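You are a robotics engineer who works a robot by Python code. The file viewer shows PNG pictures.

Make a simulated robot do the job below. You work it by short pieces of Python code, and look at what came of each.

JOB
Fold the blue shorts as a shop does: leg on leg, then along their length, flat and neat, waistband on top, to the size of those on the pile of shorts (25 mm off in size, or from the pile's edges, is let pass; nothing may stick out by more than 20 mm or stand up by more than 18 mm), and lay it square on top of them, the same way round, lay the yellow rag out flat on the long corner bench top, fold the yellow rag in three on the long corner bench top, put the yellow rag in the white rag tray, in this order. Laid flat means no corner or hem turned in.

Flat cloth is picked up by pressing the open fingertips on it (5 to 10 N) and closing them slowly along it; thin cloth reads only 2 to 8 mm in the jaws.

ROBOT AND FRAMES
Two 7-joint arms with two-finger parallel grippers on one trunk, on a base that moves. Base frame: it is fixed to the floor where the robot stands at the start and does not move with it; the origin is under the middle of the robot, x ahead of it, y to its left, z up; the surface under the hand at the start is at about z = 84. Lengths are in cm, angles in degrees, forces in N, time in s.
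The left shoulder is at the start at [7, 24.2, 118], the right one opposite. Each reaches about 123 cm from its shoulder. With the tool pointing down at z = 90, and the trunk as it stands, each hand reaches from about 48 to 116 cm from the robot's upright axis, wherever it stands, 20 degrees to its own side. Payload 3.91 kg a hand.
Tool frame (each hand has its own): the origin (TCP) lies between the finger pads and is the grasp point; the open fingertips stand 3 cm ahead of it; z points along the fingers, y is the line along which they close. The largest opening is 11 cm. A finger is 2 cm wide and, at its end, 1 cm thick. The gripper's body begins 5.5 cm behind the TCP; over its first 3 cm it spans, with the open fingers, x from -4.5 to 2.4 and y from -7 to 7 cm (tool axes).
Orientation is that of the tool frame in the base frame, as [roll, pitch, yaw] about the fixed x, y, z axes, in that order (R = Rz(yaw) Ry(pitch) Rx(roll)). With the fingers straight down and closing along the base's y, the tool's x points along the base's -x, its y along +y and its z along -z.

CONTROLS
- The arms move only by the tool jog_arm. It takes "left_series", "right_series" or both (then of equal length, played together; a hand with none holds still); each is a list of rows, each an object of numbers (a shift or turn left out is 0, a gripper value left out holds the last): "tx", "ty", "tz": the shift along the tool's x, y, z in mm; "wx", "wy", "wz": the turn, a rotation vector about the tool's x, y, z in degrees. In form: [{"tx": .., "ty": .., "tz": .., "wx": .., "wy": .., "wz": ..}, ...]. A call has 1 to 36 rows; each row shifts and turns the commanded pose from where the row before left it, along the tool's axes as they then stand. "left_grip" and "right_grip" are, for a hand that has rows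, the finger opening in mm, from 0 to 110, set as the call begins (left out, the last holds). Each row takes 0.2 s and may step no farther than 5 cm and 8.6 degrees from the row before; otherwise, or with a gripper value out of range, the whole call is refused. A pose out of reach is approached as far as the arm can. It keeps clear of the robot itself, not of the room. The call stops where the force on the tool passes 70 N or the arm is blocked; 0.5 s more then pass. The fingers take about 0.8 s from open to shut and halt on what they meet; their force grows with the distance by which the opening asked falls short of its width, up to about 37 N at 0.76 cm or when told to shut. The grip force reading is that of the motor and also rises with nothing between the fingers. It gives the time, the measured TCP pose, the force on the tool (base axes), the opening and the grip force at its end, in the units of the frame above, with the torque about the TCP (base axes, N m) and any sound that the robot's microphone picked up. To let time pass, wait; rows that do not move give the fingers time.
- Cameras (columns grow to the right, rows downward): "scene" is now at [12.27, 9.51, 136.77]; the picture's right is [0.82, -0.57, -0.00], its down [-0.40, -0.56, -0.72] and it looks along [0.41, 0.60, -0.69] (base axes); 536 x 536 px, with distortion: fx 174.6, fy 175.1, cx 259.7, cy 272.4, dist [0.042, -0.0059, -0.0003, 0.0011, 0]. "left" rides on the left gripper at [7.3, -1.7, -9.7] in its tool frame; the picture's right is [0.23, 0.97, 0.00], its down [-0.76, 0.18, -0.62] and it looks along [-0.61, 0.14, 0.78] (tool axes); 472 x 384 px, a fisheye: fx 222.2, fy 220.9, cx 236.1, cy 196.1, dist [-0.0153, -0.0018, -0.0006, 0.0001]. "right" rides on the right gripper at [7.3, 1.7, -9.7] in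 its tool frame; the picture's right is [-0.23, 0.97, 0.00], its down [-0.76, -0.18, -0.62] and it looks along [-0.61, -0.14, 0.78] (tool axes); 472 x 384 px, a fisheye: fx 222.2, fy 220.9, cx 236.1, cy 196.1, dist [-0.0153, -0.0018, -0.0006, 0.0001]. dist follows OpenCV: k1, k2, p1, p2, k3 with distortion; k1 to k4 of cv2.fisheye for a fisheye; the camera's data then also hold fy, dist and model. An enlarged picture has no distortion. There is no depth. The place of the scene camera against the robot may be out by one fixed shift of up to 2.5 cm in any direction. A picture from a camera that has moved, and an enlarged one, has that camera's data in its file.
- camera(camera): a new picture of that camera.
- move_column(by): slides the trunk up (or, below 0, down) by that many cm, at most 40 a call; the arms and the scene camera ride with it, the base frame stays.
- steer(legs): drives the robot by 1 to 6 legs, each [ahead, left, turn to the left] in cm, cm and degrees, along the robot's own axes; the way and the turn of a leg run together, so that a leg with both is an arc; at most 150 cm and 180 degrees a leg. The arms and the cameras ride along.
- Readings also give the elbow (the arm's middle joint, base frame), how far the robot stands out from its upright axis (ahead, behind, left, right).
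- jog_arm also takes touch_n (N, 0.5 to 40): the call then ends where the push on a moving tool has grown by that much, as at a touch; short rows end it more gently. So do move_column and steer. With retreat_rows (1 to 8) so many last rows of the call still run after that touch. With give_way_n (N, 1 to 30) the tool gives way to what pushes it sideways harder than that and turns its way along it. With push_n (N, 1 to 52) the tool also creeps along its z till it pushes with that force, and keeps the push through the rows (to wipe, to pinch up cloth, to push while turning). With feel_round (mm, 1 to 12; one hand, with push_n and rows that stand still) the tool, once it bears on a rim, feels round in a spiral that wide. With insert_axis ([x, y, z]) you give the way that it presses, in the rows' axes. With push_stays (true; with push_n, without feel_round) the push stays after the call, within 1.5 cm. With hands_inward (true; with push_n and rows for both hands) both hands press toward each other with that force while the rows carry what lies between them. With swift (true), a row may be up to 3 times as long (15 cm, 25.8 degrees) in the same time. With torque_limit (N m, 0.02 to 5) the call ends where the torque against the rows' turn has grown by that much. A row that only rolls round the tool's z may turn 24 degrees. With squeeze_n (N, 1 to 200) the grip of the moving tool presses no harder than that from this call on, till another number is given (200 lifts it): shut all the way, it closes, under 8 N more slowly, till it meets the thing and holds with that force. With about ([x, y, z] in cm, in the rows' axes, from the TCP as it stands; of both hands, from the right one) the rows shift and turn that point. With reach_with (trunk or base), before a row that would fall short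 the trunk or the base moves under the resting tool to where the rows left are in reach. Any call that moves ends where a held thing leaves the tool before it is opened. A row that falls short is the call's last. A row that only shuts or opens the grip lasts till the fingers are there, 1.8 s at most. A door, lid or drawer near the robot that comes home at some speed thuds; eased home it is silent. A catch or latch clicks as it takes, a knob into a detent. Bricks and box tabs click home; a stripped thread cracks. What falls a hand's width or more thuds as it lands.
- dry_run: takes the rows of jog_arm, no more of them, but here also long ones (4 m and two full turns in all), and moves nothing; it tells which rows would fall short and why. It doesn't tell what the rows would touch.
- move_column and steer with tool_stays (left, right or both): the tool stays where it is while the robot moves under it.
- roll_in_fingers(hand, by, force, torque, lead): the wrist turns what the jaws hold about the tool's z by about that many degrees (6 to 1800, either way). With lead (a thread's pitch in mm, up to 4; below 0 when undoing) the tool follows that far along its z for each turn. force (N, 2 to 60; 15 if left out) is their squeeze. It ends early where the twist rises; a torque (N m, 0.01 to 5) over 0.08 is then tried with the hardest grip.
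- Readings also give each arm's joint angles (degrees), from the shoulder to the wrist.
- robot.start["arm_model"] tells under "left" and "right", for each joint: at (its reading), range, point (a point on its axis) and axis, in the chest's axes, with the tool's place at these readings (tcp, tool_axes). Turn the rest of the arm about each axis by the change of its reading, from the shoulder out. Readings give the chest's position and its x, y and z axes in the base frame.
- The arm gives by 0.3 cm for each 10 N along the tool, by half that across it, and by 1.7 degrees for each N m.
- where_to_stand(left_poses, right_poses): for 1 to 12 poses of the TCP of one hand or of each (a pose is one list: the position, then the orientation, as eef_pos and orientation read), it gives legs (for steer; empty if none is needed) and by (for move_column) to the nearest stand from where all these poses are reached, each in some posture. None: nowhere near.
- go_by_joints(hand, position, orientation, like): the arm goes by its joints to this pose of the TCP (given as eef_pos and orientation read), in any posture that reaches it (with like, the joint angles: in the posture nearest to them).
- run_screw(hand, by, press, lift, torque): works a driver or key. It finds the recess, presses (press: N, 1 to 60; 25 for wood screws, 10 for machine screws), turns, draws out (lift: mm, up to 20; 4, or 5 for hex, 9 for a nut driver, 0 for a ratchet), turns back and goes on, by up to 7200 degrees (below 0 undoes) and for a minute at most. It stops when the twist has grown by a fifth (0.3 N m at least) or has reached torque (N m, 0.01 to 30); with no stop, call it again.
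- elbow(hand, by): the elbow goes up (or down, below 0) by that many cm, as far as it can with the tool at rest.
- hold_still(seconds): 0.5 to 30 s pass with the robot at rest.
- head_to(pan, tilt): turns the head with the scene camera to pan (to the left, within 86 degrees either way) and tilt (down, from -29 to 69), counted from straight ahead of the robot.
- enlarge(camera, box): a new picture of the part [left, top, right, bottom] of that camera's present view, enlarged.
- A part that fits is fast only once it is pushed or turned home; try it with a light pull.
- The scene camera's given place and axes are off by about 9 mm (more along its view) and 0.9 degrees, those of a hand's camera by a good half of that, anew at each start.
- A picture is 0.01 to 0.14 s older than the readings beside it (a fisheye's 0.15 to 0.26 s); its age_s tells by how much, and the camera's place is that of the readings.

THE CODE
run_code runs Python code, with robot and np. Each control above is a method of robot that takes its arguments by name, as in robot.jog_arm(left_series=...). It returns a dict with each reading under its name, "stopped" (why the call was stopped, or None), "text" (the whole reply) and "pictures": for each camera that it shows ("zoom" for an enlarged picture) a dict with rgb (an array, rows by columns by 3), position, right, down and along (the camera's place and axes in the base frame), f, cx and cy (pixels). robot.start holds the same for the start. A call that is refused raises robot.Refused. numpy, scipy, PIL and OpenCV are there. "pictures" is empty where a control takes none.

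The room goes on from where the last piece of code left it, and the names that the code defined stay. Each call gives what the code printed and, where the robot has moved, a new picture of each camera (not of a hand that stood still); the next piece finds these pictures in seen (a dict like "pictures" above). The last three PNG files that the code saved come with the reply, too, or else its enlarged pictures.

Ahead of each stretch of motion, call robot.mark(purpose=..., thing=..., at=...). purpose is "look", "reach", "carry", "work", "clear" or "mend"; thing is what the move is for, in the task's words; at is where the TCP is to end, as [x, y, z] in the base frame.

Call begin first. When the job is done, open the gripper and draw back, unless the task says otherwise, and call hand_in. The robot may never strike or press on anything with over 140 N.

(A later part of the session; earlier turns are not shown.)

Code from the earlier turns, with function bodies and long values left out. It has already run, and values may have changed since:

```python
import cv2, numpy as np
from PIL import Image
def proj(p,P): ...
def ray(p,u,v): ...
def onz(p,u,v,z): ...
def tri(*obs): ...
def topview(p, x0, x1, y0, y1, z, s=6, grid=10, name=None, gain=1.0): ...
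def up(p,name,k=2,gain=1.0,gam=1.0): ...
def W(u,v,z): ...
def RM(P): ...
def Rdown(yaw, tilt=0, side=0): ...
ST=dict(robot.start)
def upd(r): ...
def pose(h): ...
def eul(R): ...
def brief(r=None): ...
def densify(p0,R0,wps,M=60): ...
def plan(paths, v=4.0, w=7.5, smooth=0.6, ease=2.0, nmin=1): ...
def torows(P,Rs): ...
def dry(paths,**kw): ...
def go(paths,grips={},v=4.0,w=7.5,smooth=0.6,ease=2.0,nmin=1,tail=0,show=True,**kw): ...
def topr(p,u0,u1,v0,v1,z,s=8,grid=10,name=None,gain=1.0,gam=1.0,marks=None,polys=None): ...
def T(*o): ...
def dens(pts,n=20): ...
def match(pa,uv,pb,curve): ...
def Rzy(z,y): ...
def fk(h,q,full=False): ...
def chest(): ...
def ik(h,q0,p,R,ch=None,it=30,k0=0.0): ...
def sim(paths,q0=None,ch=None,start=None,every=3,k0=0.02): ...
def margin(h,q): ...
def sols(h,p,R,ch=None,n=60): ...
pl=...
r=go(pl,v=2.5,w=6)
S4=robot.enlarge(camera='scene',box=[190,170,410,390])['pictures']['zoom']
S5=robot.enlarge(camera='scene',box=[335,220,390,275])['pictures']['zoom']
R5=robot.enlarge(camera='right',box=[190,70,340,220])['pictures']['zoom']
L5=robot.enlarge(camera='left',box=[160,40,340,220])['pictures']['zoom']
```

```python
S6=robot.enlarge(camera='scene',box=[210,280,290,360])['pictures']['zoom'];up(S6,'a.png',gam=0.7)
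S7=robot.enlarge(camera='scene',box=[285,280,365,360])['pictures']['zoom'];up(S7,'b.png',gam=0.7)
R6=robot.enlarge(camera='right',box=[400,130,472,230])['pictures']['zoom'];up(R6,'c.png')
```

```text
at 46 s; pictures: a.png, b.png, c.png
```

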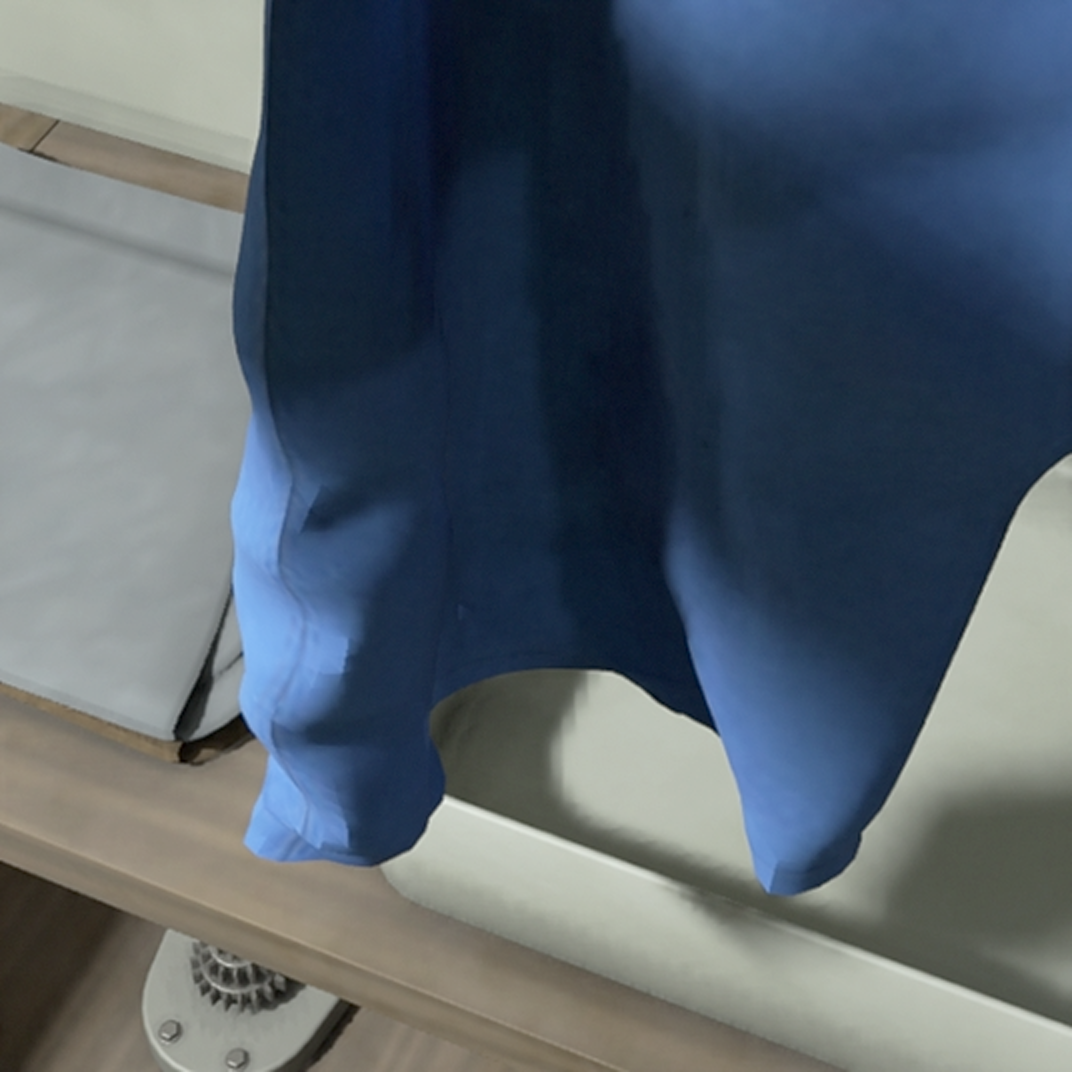

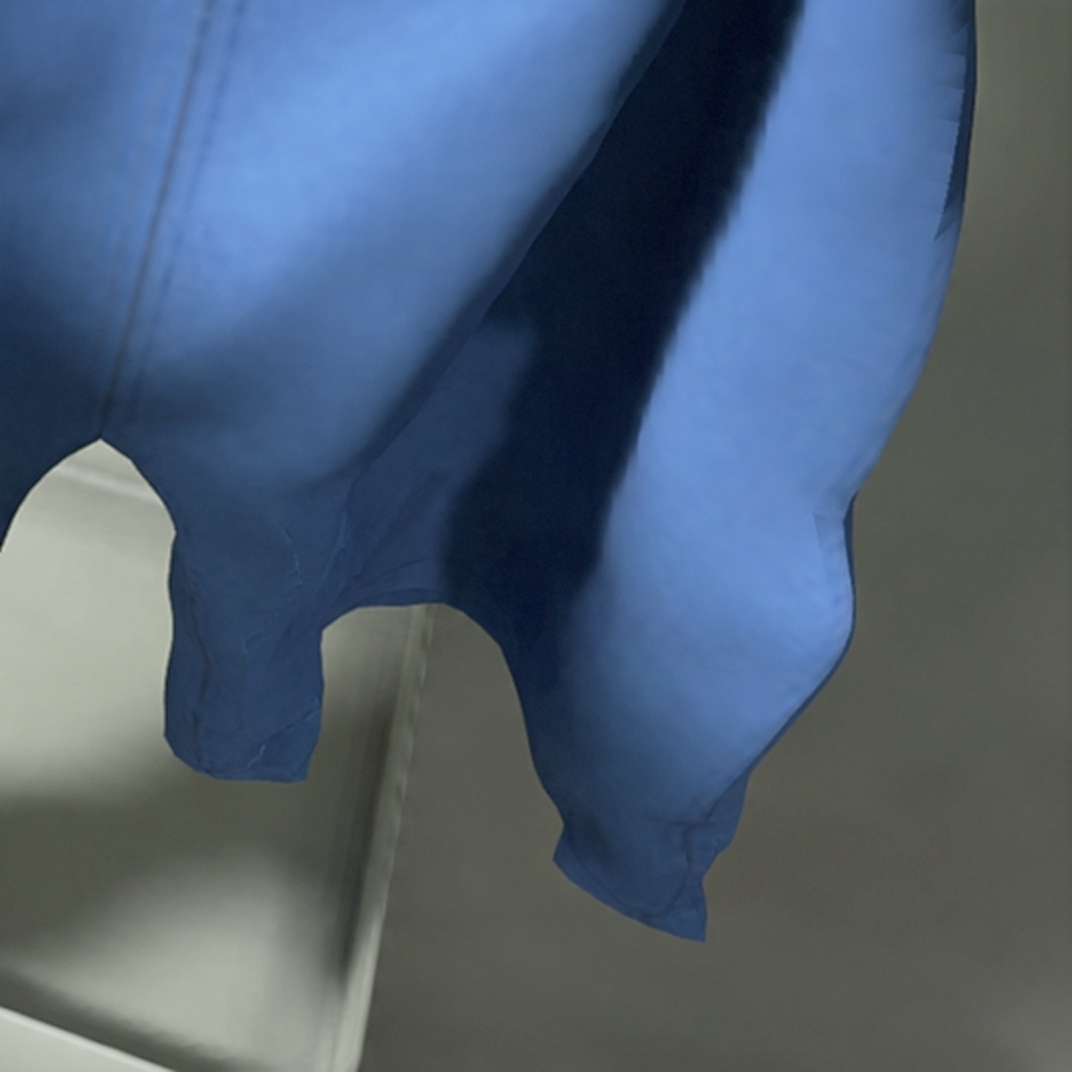

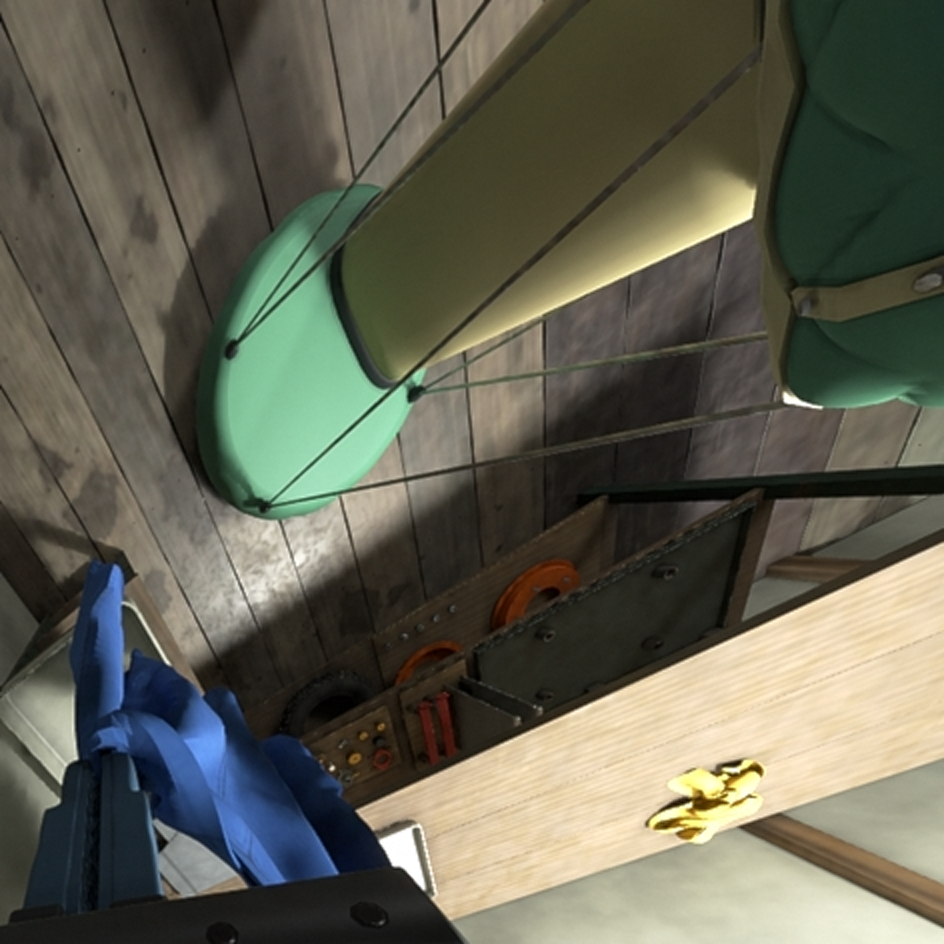

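```python
for uv in [(650,823),(765,765),(700,842),(745,760),(672,785),(762,805)]: print(RM(onz(R6,uv[0]/2,uv[1]/2,85)))
robot.mark(purpose='mend',thing='blue shorts (unwind the waistband at the right pinch)',at=[60,-15,151])
r=go({'right':[(np.array([60,-10.5,157.]),Rdown(45))]},v=3,show=False)
rows=[{'wz':a} for a in [8,16]+[22]*12+[15,7]]
print(sum(x['wz'] for x in rows),robot.dry_run(right_series=rows)['text'])
r=upd(robot.jog_arm(right_series=rows));brief(r)
S5=robot.enlarge(camera='scene',box=[290,170,400,280])['pictures']['zoom'];up(S5,'a.png',gam=0.7)
```

```text
[-16.87 117.31  85.  ]
[-35.46 110.95  85.  ]
[-28.16 133.16  85.  ]
[-31.53 106.58  85.  ]
[-19.53 105.72  85.  ]
[-37.94 126.02  85.  ]
310 every row is in reach
t 52.3 stopped None
  left pos [60.36, 15.05, 150.86] room [ 55.91  27.27 150.86] ori [-180.0, 0.0, 94.9] F [-0.2, 0.2, -1.4] w 0.21 gf 37.2 
     q [121.6, 47.3, -98.3, 121.0, 115.6, -92.1, -12.5] elbow [ 27.01  68.92 167.17]
  right pos [59.97, -10.34, 156.77] room [ 60.81   2.35 156.77] ori [-179.8, -0.7, -85.0] F [0.5, -0.3, -2.3] w 0.26 gf 36.9 
     q [148.1, 35.0, -124.0, 116.9, -47.5, 77.6, 147.6] elbow [ 43.24 -44.77 184.81]
  robot [0.24, 0.08, -0.2] chest [1.33, 0.13, 146.77]
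at 53 s; pictures: scene, right, a.png
```

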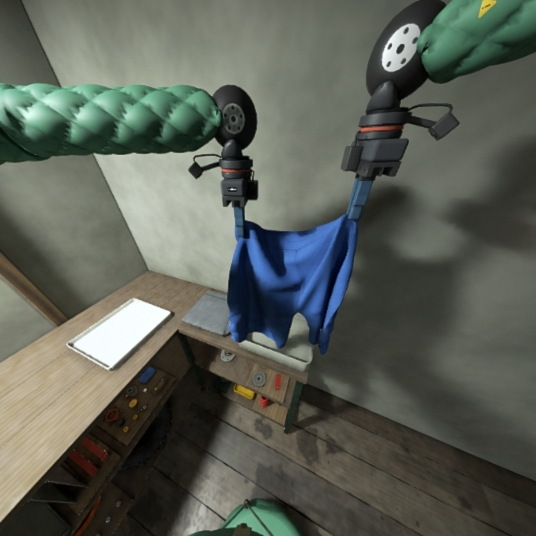

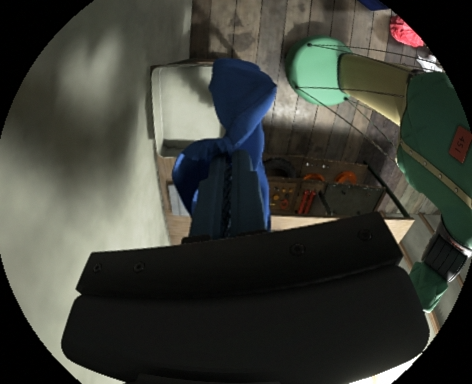

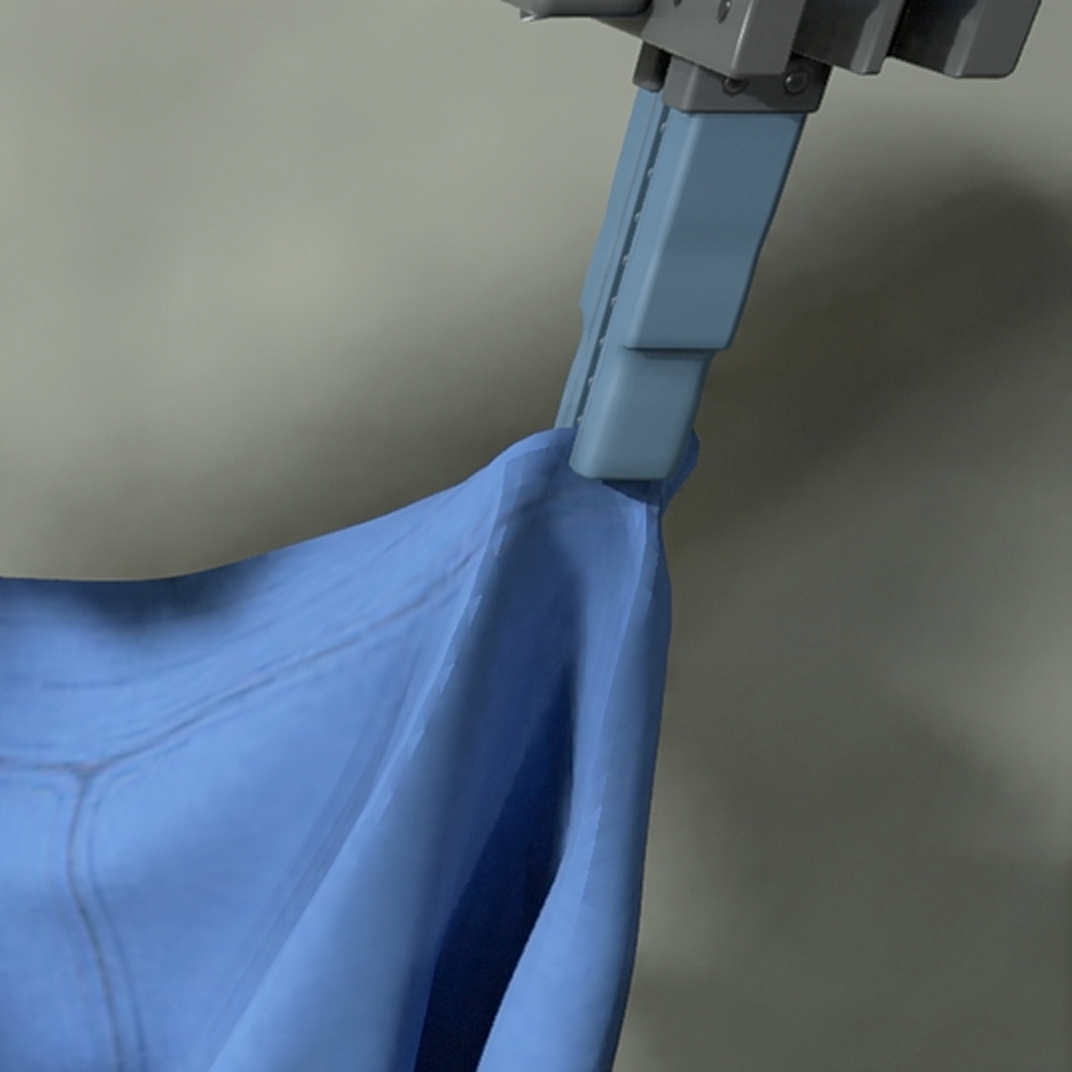

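```python
robot.mark(purpose='carry',thing='blue shorts',at=[56,-16.5,148])
r=go({'left':[(np.array([56,16,148.]),Rdown(-88))],'right':[(np.array([56,-16,148.]),Rdown(92))]},v=2.0)
a=topr(seen['left'],-120,100,-140,100,5,s=3,grid=20);b=topr(seen['right'],-120,100,-140,100,5,s=3,grid=20)
Image.fromarray(np.hstack([a,b])).save('b.png')
S4=robot.enlarge(camera='scene',box=[190,170,410,390])['pictures']['zoom'];up(S4,'a.png',gam=0.7)
```

```text
t 55.9 stopped None
  left pos [55.62, 15.79, 148.08] room [ 51.12  27.01 148.08] ori [-180.0, 0.0, 92.1] F [0.3, -0.4, -1.2] w 0.21 gf 36.9 
     q [121.1, 50.2, -98.4, 128.1, 114.7, -90.3, -11.5] elbow [ 25.09  70.22 165.48]
  right pos [55.64, -16.13, 148.04] room [ 57.78  -4.21 148.04] ori [179.6, 0.3, -88.0] F [0.5, 0.2, -1.0] w 0.26 gf 36.7 
     q [147.5, 42.6, -129.5, 127.9, -54.6, 72.1, 153.0] elbow [ 42.73 -50.95 180.63]
  robot [0.24, 0.08, -0.2] chest [1.12, -0.04, 146.85]
at 57 s; pictures: scene, right, left, b.png, a.png
```

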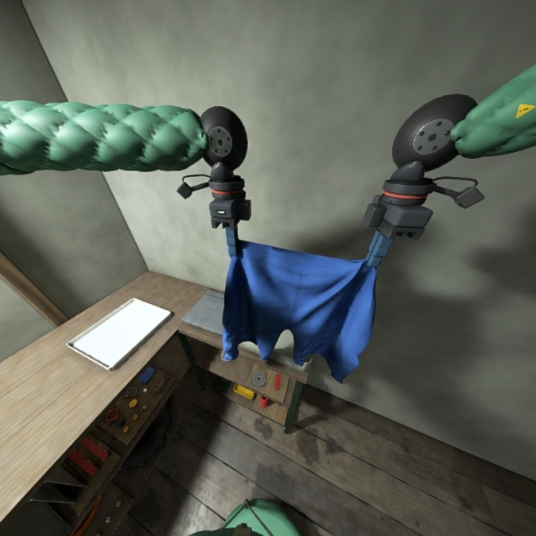

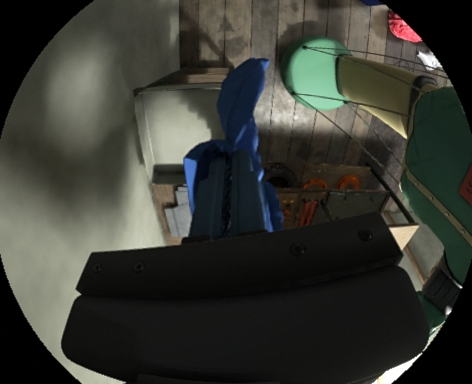

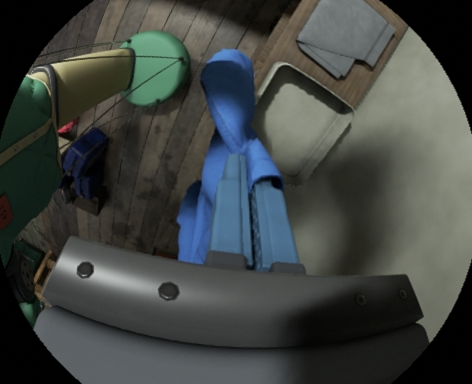

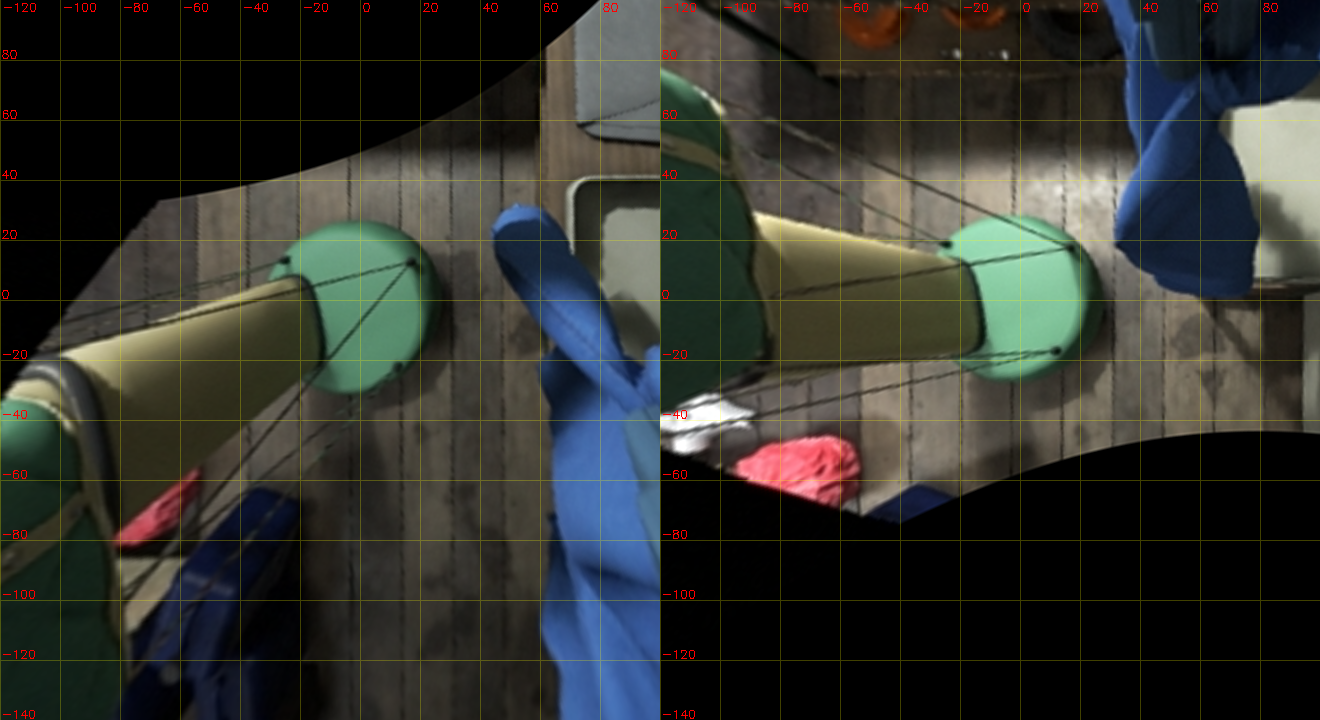

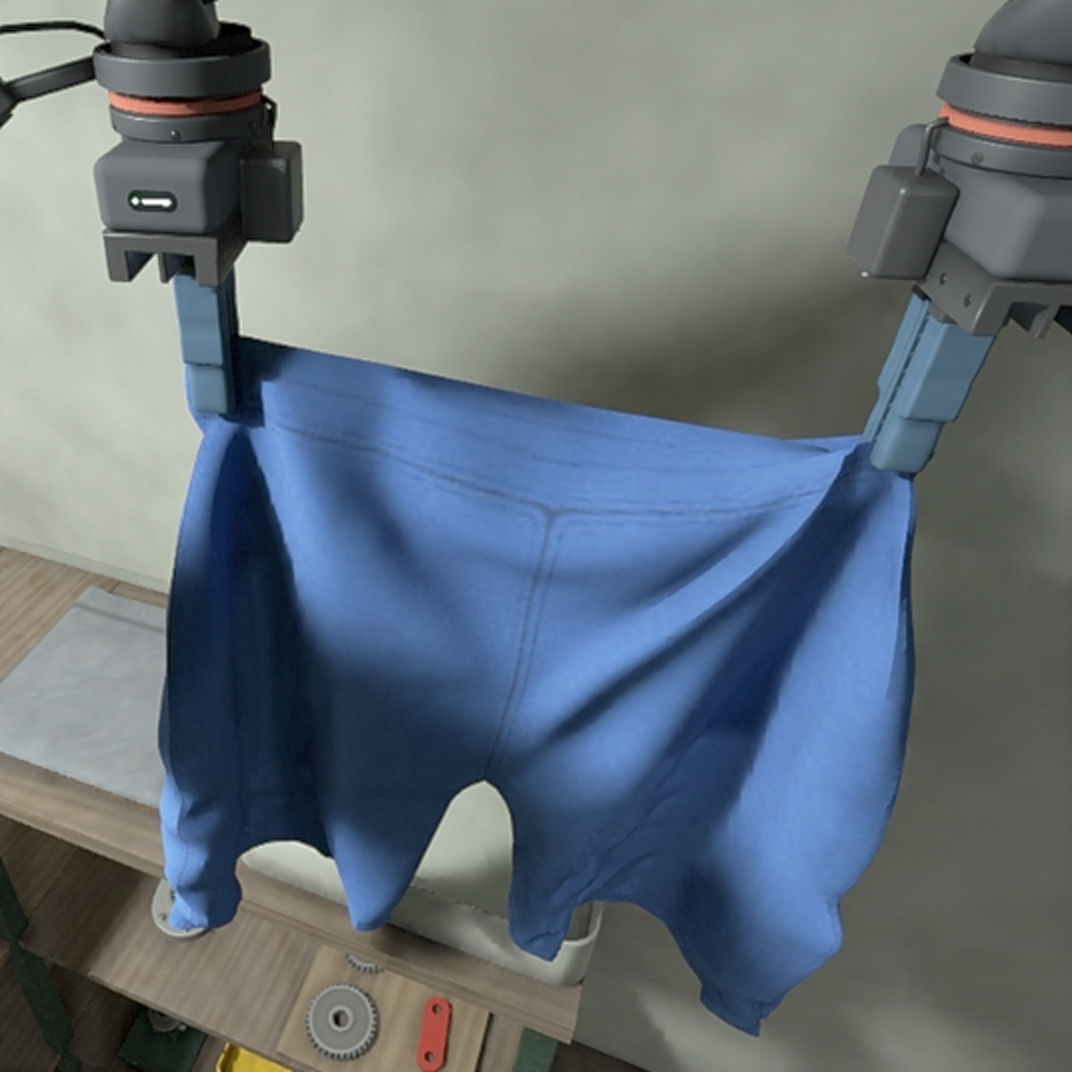

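```python
def base_room():
    x,y,h=ST['robot x, y, heading'];p=RM([x,y,0]);return p[0],p[1],h+12
def leg_to(u,v,head,frm=None):
    u0,v0,h0=frm or base_room();th=np.radians((head-h0+180)%360-180);a=np.radians(h0)
    D=np.array([[np.cos(a),np.sin(a)],[-np.sin(a),np.cos(a)]])@np.array([u-u0,v-v0])
    if abs(th)>1e-4:
        M=np.array([[np.sin(th),-(1-np.cos(th))],[1-np.cos(th),np.sin(th)]])/th;D=np.linalg.solve(M,D)
    return [round(float(D[0]),2),round(float(D[1]),2),round(float(np.degrees(th)),2)]
lg=leg_to(-11,6,82);print(lg)
robot.mark(purpose='carry',thing='blue shorts',at=[float(x) for x in W(-19,63,148)])
r=upd(robot.steer(legs=[lg]));brief(r);print(base_room())
r=upd(robot.head_to(pan=0,tilt=42))
```

```text
[-3.6, 13.0, 70.2]
t 60.9 stopped None
  left pos [-6.29, 65.73, 147.96] room [-19.82  62.99 147.96] ori [-180.0, 0.0, 162.3] F [0.7, -1.0, -1.4] w 0.21 gf 36.7 
     q [121.0, 50.1, -98.3, 128.0, 114.8, -90.3, -11.8] elbow [-69.04  52.79 165.42]
  right pos [23.86, 55.11, 148.02] room [ 11.88  58.87 148.02] ori [179.5, 0.2, -17.5] F [-0.8, -0.5, -1.4] w 0.26 gf 36.6 
     q [147.5, 42.7, -129.6, 127.9, -54.6, 72.1, 153.0] elbow [ 51.2   29.3  180.63]
  robot [-9.81, 7.91, 70.6] chest [-9.64, 9.05, 146.66]
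(np.float64(-11.24020943756711), np.float64(5.697533834882184), 82.6)
at 62 s; pictures: scene, right, left
```

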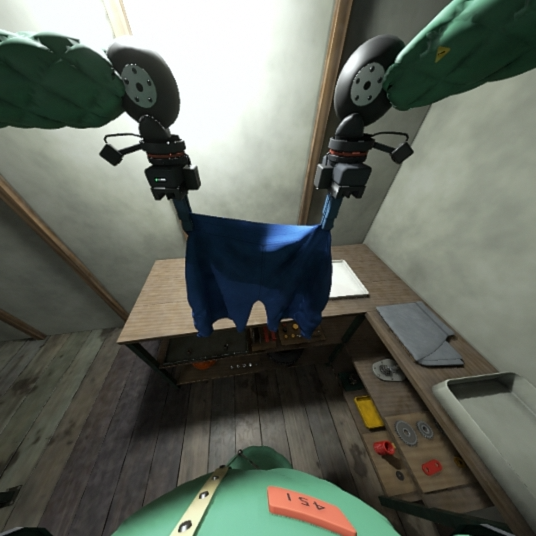

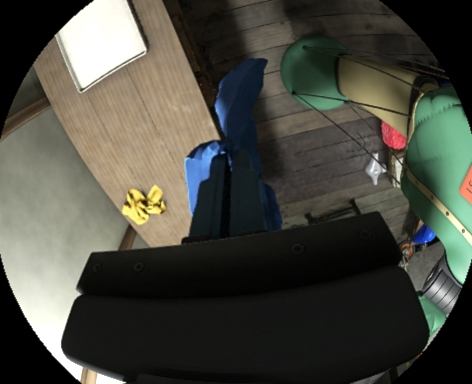

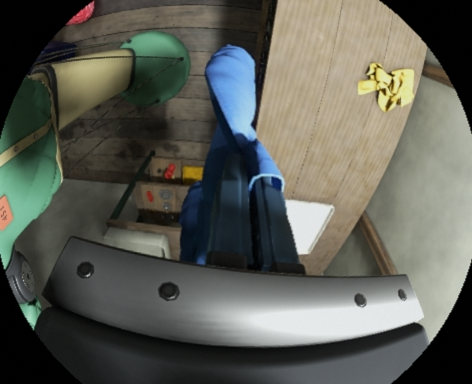

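```python
a=topr(seen['left'],-55,50,60,140,84.5,s=6,grid=10);b=topr(seen['right'],-55,50,60,140,84.5,s=6,grid=10,gam=0.8)
Image.fromarray(np.hstack([a,b])).save('a.png')
RG1=robot.enlarge(camera='left',box=[345,45,430,130])['pictures']['zoom'];up(RG1,'b.png')
RG2=robot.enlarge(camera='right',box=[105,165,185,245])['pictures']['zoom'];up(RG2,'c.png')
```

```text
at 67 s; pictures: a.png, b.png, c.png
```

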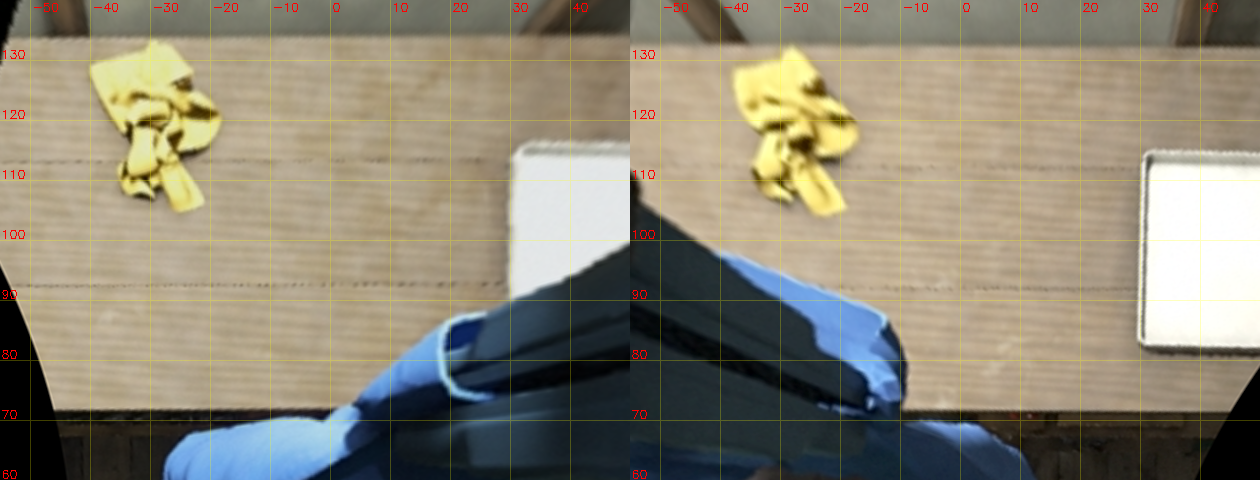

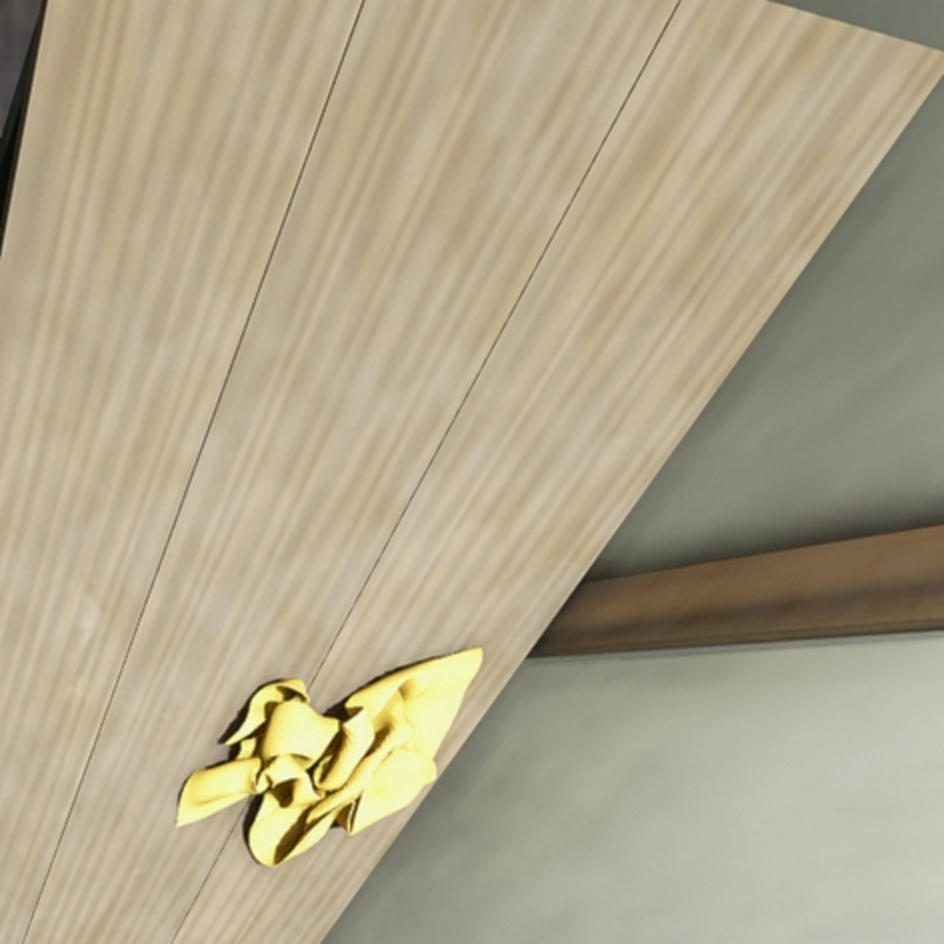

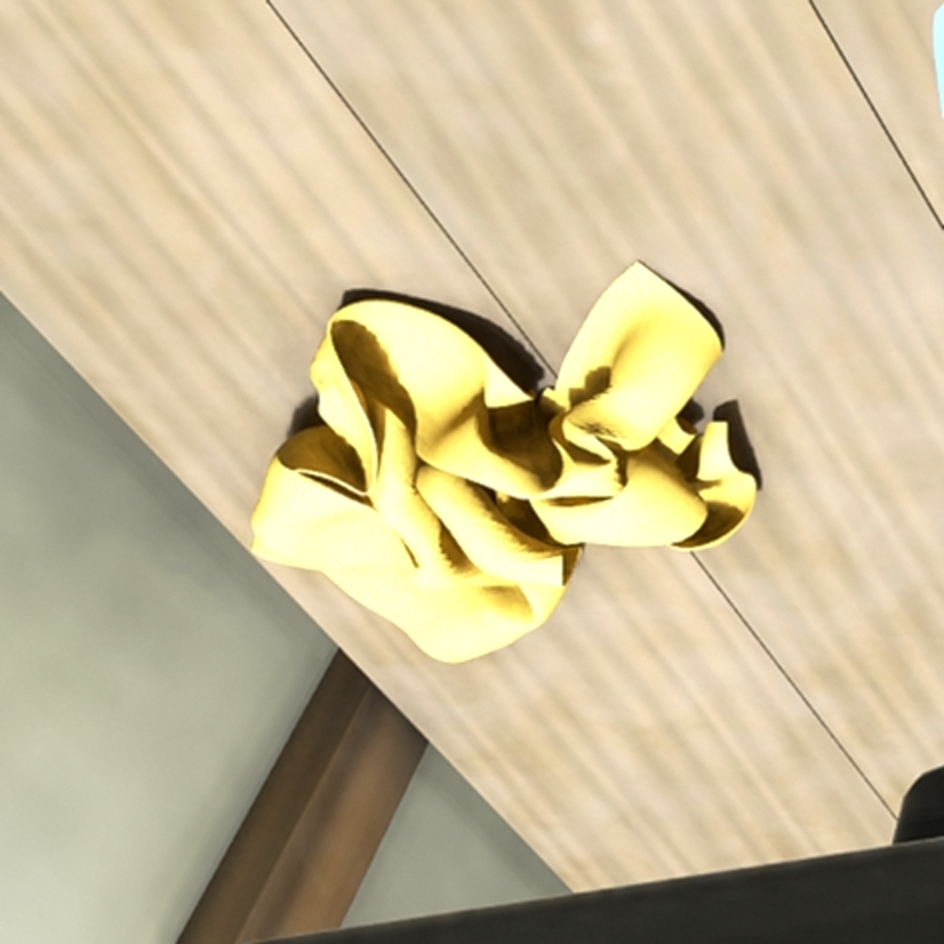

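```python
def Rr(yaw,tilt=0,side=0): return Rdown(yaw-12,tilt,side)   # yaw in the room frame
RLs=Rr(0);RRs=Rr(180)
pl={'left':[(W(-19.6,61,99),RLs)],'right':[(W(13.6,61,99),RRs)]}
_=sim(pl);dry(pl)
r=go(pl,v=3.5)
```

```text
left 0.0 err 0.0 [120.  51. -99. 127. 114. -90. -13.] elbow [-69.  53. 165.] wrist [-20.  63. 167.]
left 1.0 err 0.0 [  74.   48. -109.  124.   63.  -72.    0.] elbow [-66.  58. 135.] wrist [-20.  61. 118.]
right 0.0 err 0.0 [ 146.   42. -129.  127.  -55.   72.  153.] elbow [ 51.  31. 180.] wrist [ 12.  59. 167.]
right 1.0 err 0.0 [  89.   43. -124.  120. -110.   61.  165.] elbow [ 54.  46. 143.] wrist [ 14.  61. 118.]
15 rows: every row is in reach
t 74.7 stopped None
  left pos [-6.74, 64.08, 99.18] room [-19.92  61.28  99.18] ori [-179.9, -0.1, 167.9] F [0.7, -0.2, -1.7] w 0.21 gf 37.0 
     q [85.7, 44.9, -121.5, 125.6, 65.1, -64.7, 4.9] elbow [-64.75  60.41 141.57]
  right pos [26.02, 56.92, 99.28] room [13.62 61.09 99.28] ori [179.7, -0.2, -12.0] F [-0.9, -0.1, -0.5] w 0.26 gf 37.1 
     q [84.9, 45.8, -118.7, 121.0, -111.6, 64.8, 163.7] elbow [ 55.42  43.84 141.11]
  robot [-9.79, 7.91, 70.5] chest [-9.28, 9.16, 146.55]
at 75 s; pictures: scene, right, left
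```

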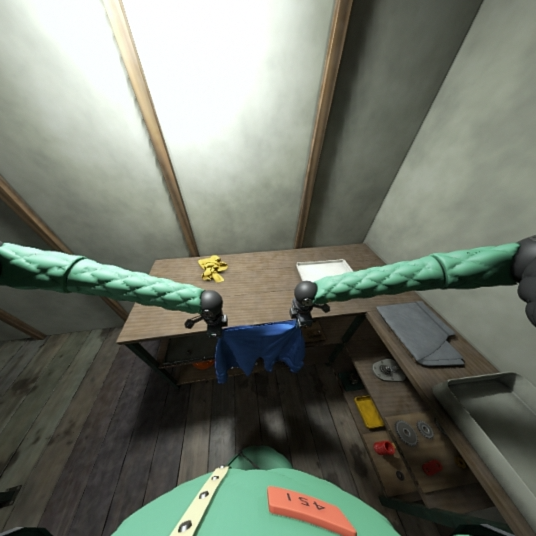

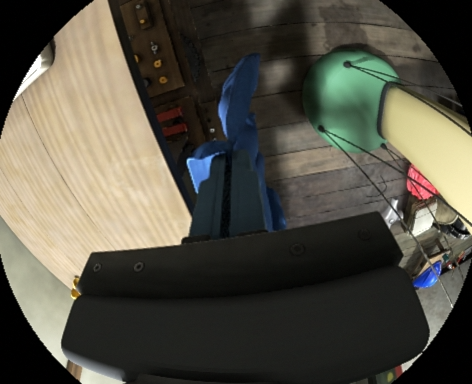

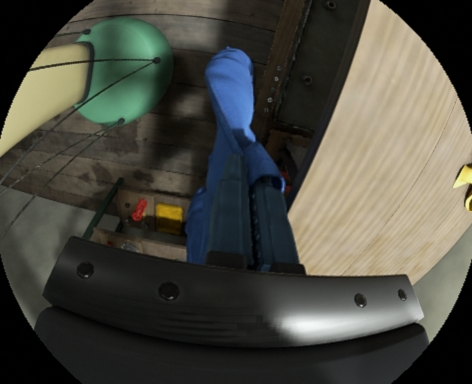

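```python
robot.mark(purpose='carry',thing='blue shorts (draw them flat onto the long bench)',at=[float(x) for x in W(-18.5,115,89)])
lg=leg_to(-10.2,26,base_room()[2]);print(lg)
r=upd(robot.steer(legs=[lg]));brief(r);print(base_room())
S4=robot.enlarge(camera='scene',box=[180,270,340,430])['pictures']['zoom'];up(S4,'a.png',gam=0.7)
```

```text
[20.26, 1.64, 0.0]
t 78.1 stopped None
  left pos [-1.74, 83.46, 99.22] room [-19.05  81.27  99.22] ori [-179.9, -0.1, 167.9] F [0.1, -1.0, -1.5] w 0.21 gf 36.8 
     q [85.6, 44.9, -121.5, 125.7, 65.1, -64.7, 4.9] elbow [-63.78  80.29 141.62]
  right pos [31.06, 76.33, 99.2] room [14.51 81.12 99.2 ] ori [179.8, -0.2, -12.0] F [-1.3, -0.4, -0.8] w 0.26 gf 36.0 
     q [84.9, 45.8, -118.7, 121.0, -111.6, 64.8, 163.7] elbow [ 56.18  64.26 141.35]
  robot [-4.84, 27.48, 70.6] chest [-4.2, 28.43, 146.45]
(np.float64(-10.447647651223646), np.float64(25.873203484607025), 82.6)
at 79 s; pictures: scene, right, left, a.png
```

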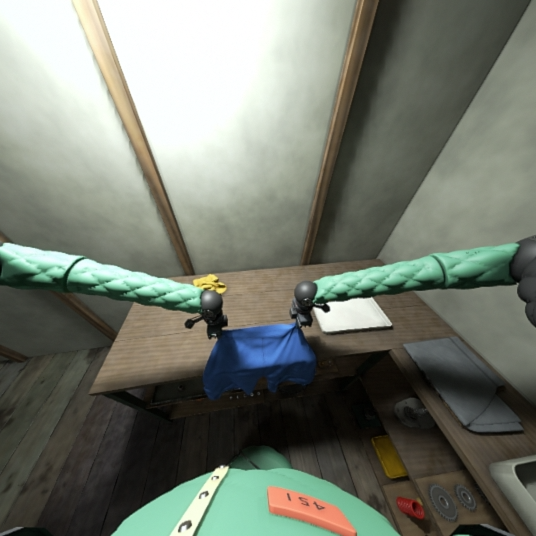

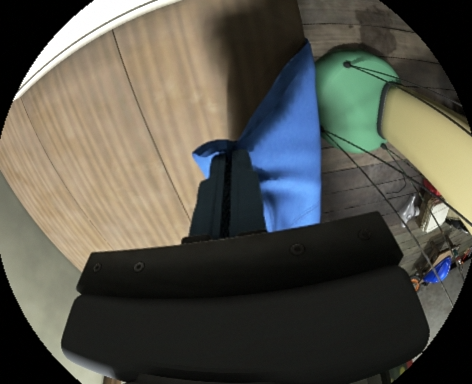

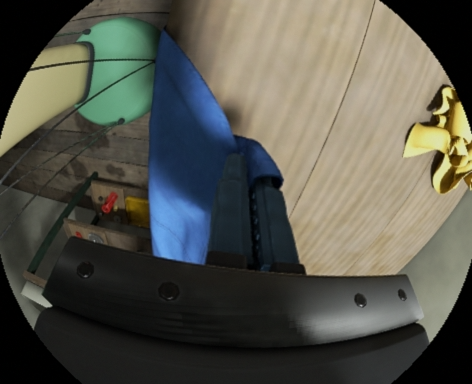

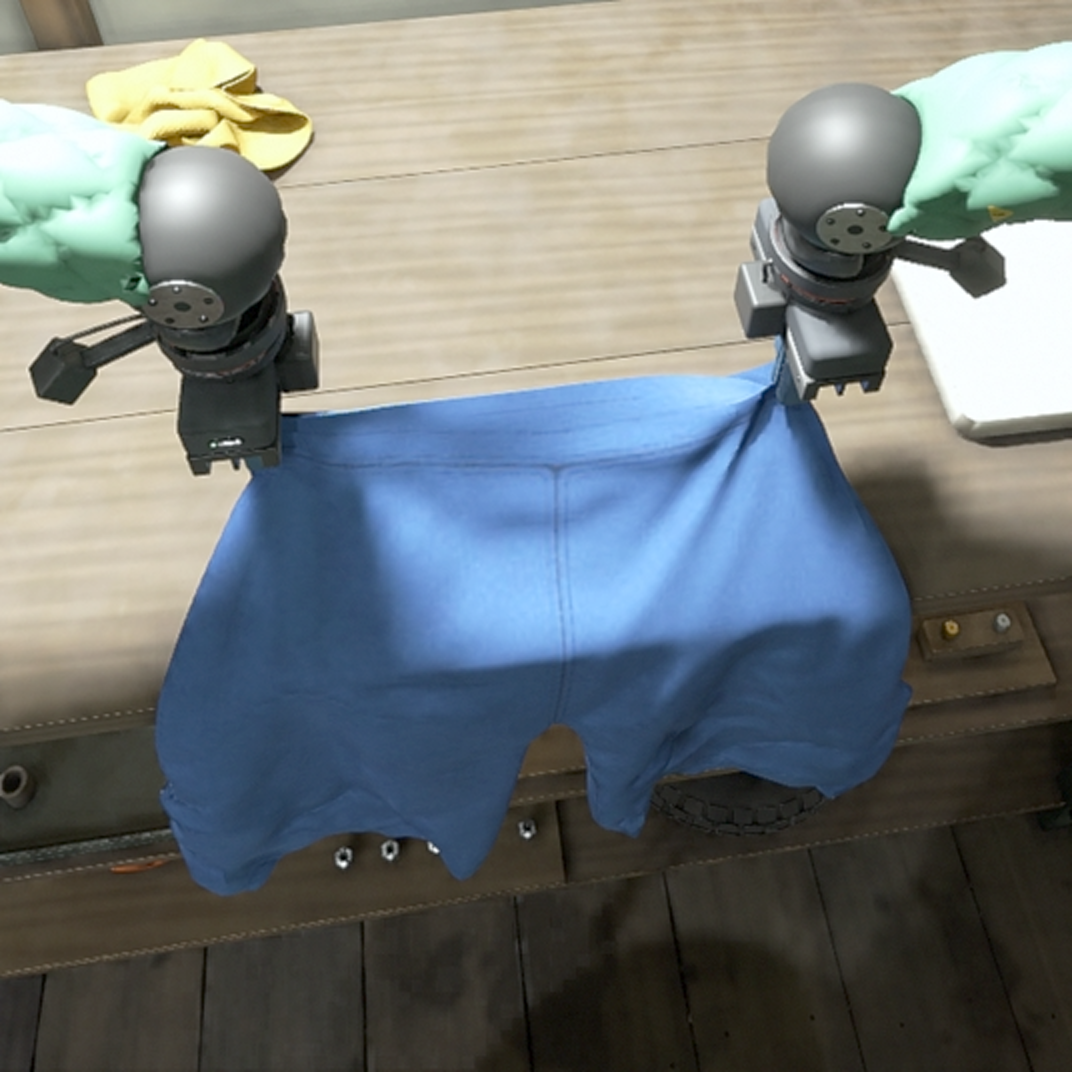

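```python
pl={'left':[(W(-18.6,96,93.5),RLs),(W(-18.4,113,91),RLs)],'right':[(W(14.8,96,93.5),RRs),(W(14.9,113,91),RRs)]}
dry(pl)
r=go(pl,v=2.2)
S4=robot.enlarge(camera='scene',box=[180,250,350,420])['pictures']['zoom'];up(S4,'a.png',gam=0.8)
topr(S4,-45,45,60,135,84.5,s=10,grid=5,name='b.png')
```

```text
11 rows: every row is in reach
t 87.0 stopped None
  left pos [5.57, 114.53, 91.0] room [-18.36 113.19  91.  ] ori [-180.0, 0.0, 167.9] F [-0.2, -0.6, -0.2] w 0.21 gf 37.0 
     q [80.2, 31.4, -115.0, 78.6, 86.4, -58.6, -32.3] elbow [-52.38  85.5  137.04]
  right pos [38.05, 107.38, 90.86] room [ 14.89 112.94  90.86] ori [179.9, 0.3, -12.1] F [-0.2, -0.1, -0.1] w 0.26 gf 37.3 
     q [77.9, 24.7, -111.2, 69.9, -92.1, 61.1, 130.5] elbow [ 40.56  76.   134.83]
  robot [-4.85, 27.45, 70.6] chest [-4.17, 28.96, 146.52]
at 87 s; pictures: scene, right, left, a.png, b.png
```

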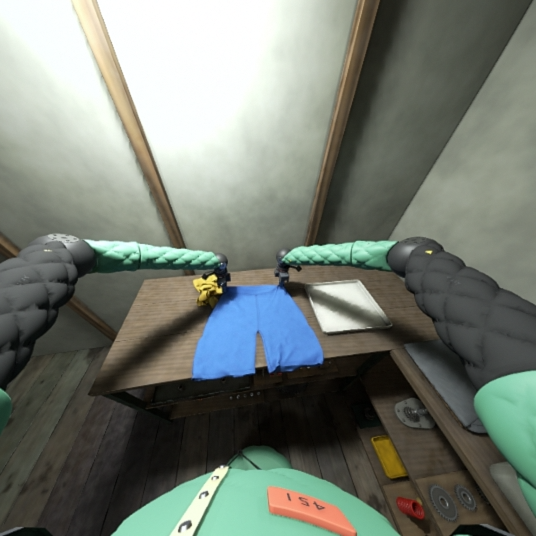

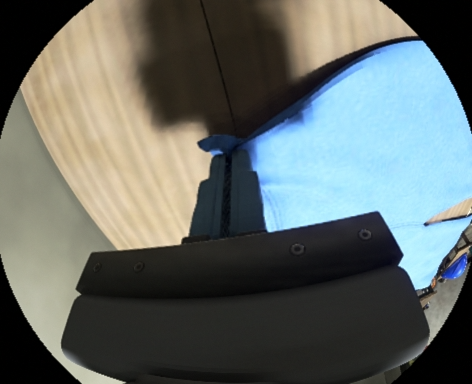

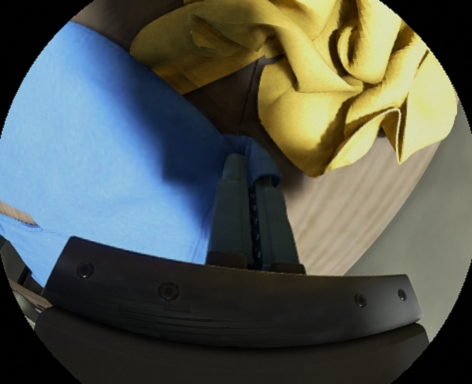

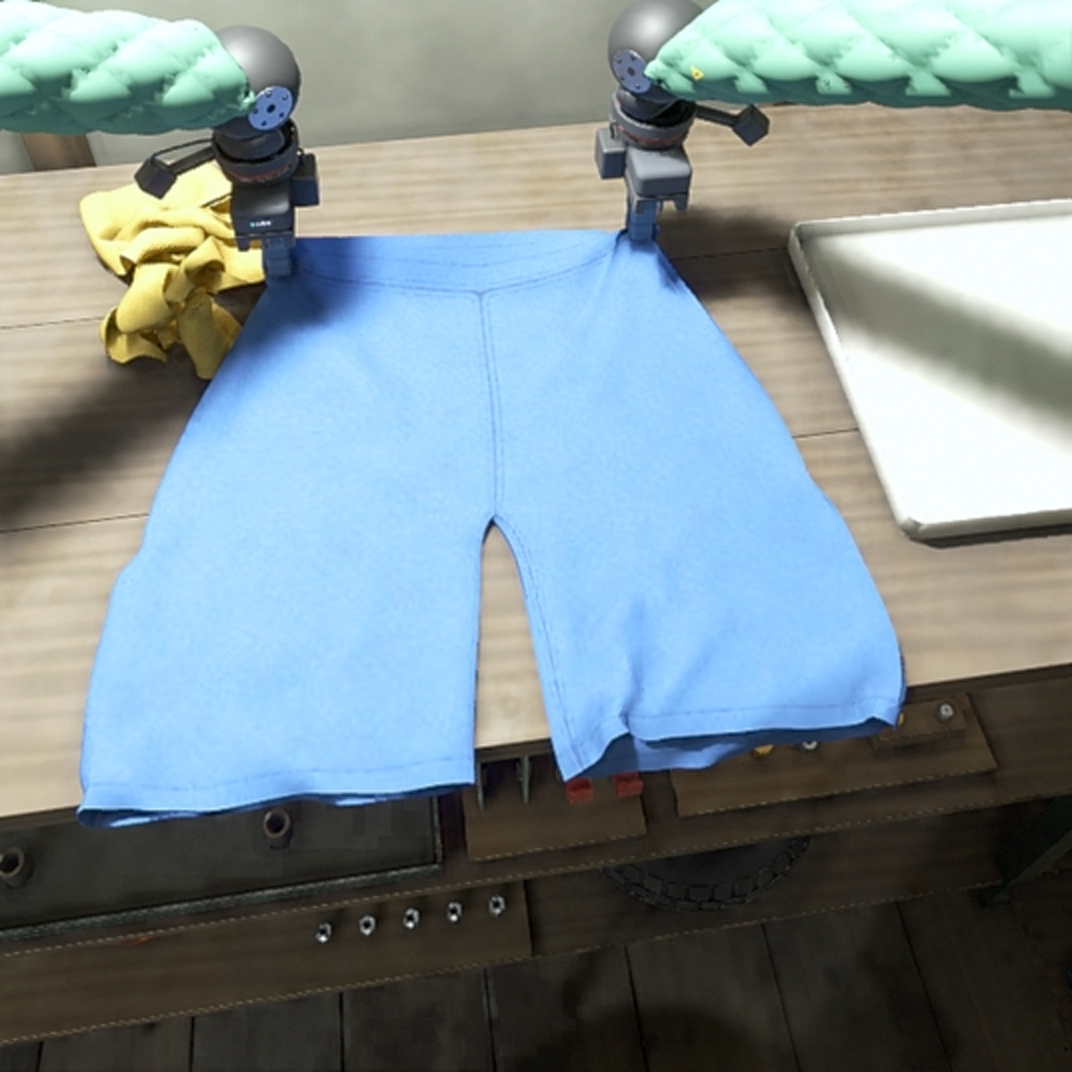

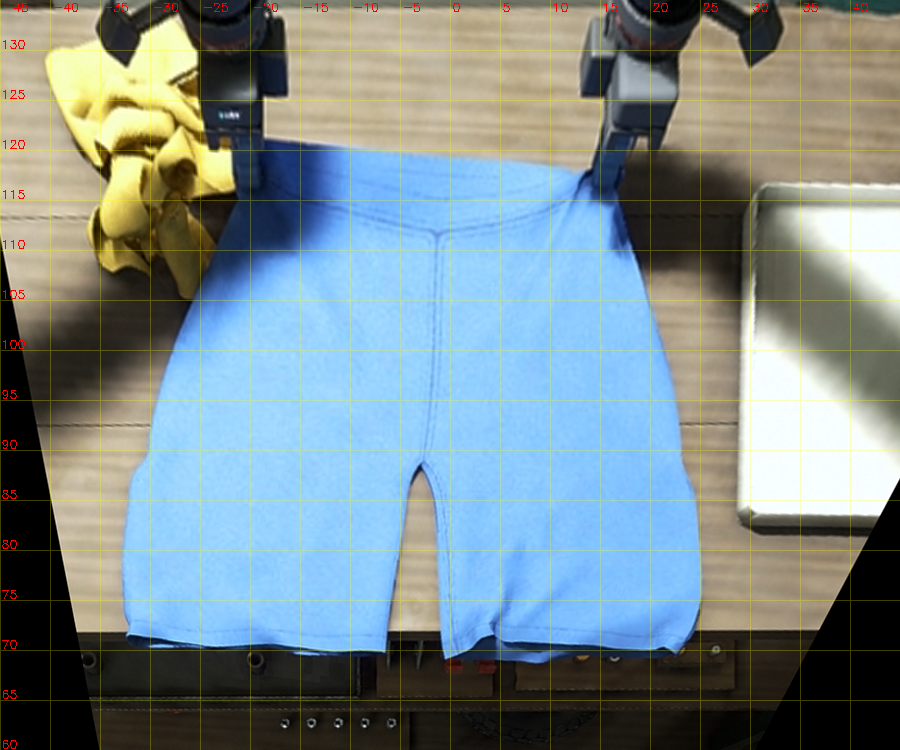

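```python
r=go({'left':[(W(-18.4,113.3,90.2),RLs)],'right':[(W(15.2,113.6,87.9),RRs)]},v=1.2,show=False)
robot.mark(purpose='clear',thing='blue shorts (right waistband corner)',at=[float(x) for x in W(16,111,99)])
r=upd(robot.jog_arm(right_series=[{'tx':0}],right_grip=34))
r=go({'right':[(W(15.4,113.6,93),RRs),(W(15,108,101),Rr(170))]},v=3)
S4=robot.enlarge(camera='scene',box=[180,250,350,420])['pictures']['zoom'];up(S4,'a.png',gam=0.9)
S5=robot.enlarge(camera='scene',box=[180,345,250,415])['pictures']['zoom'];up(S5,'c.png',gam=0.9)
topr(S4,-45,45,60,135,84.5,s=10,grid=5,name='b.png')
```

```text
t 92.1 stopped None
  left pos [5.43, 114.58, 90.18] room [-18.51 113.21  90.18] ori [-180.0, 0.0, 167.9] F [0.2, 0.3, 0.5] w 0.21 gf 37.1 
     q [79.6, 31.3, -114.9, 77.9, 86.2, -58.3, -32.7] elbow [-52.32  85.55 136.36]
  right pos [37.12, 102.37, 101.0] room [ 15.02 107.85 101.  ] ori [-179.6, 0.0, -21.7] F [-0.5, -0.1, -0.6] w 3.38 gf 0.1 
     q [85.4, 32.0, -111.2, 86.4, -93.7, 65.7, 148.3] elbow [ 46.35  73.25 141.39]
  robot [-4.85, 27.45, 70.6] chest [-4.19, 28.97, 146.47]
at 92 s; pictures: scene, right, left, a.png, c.png, b.png
```

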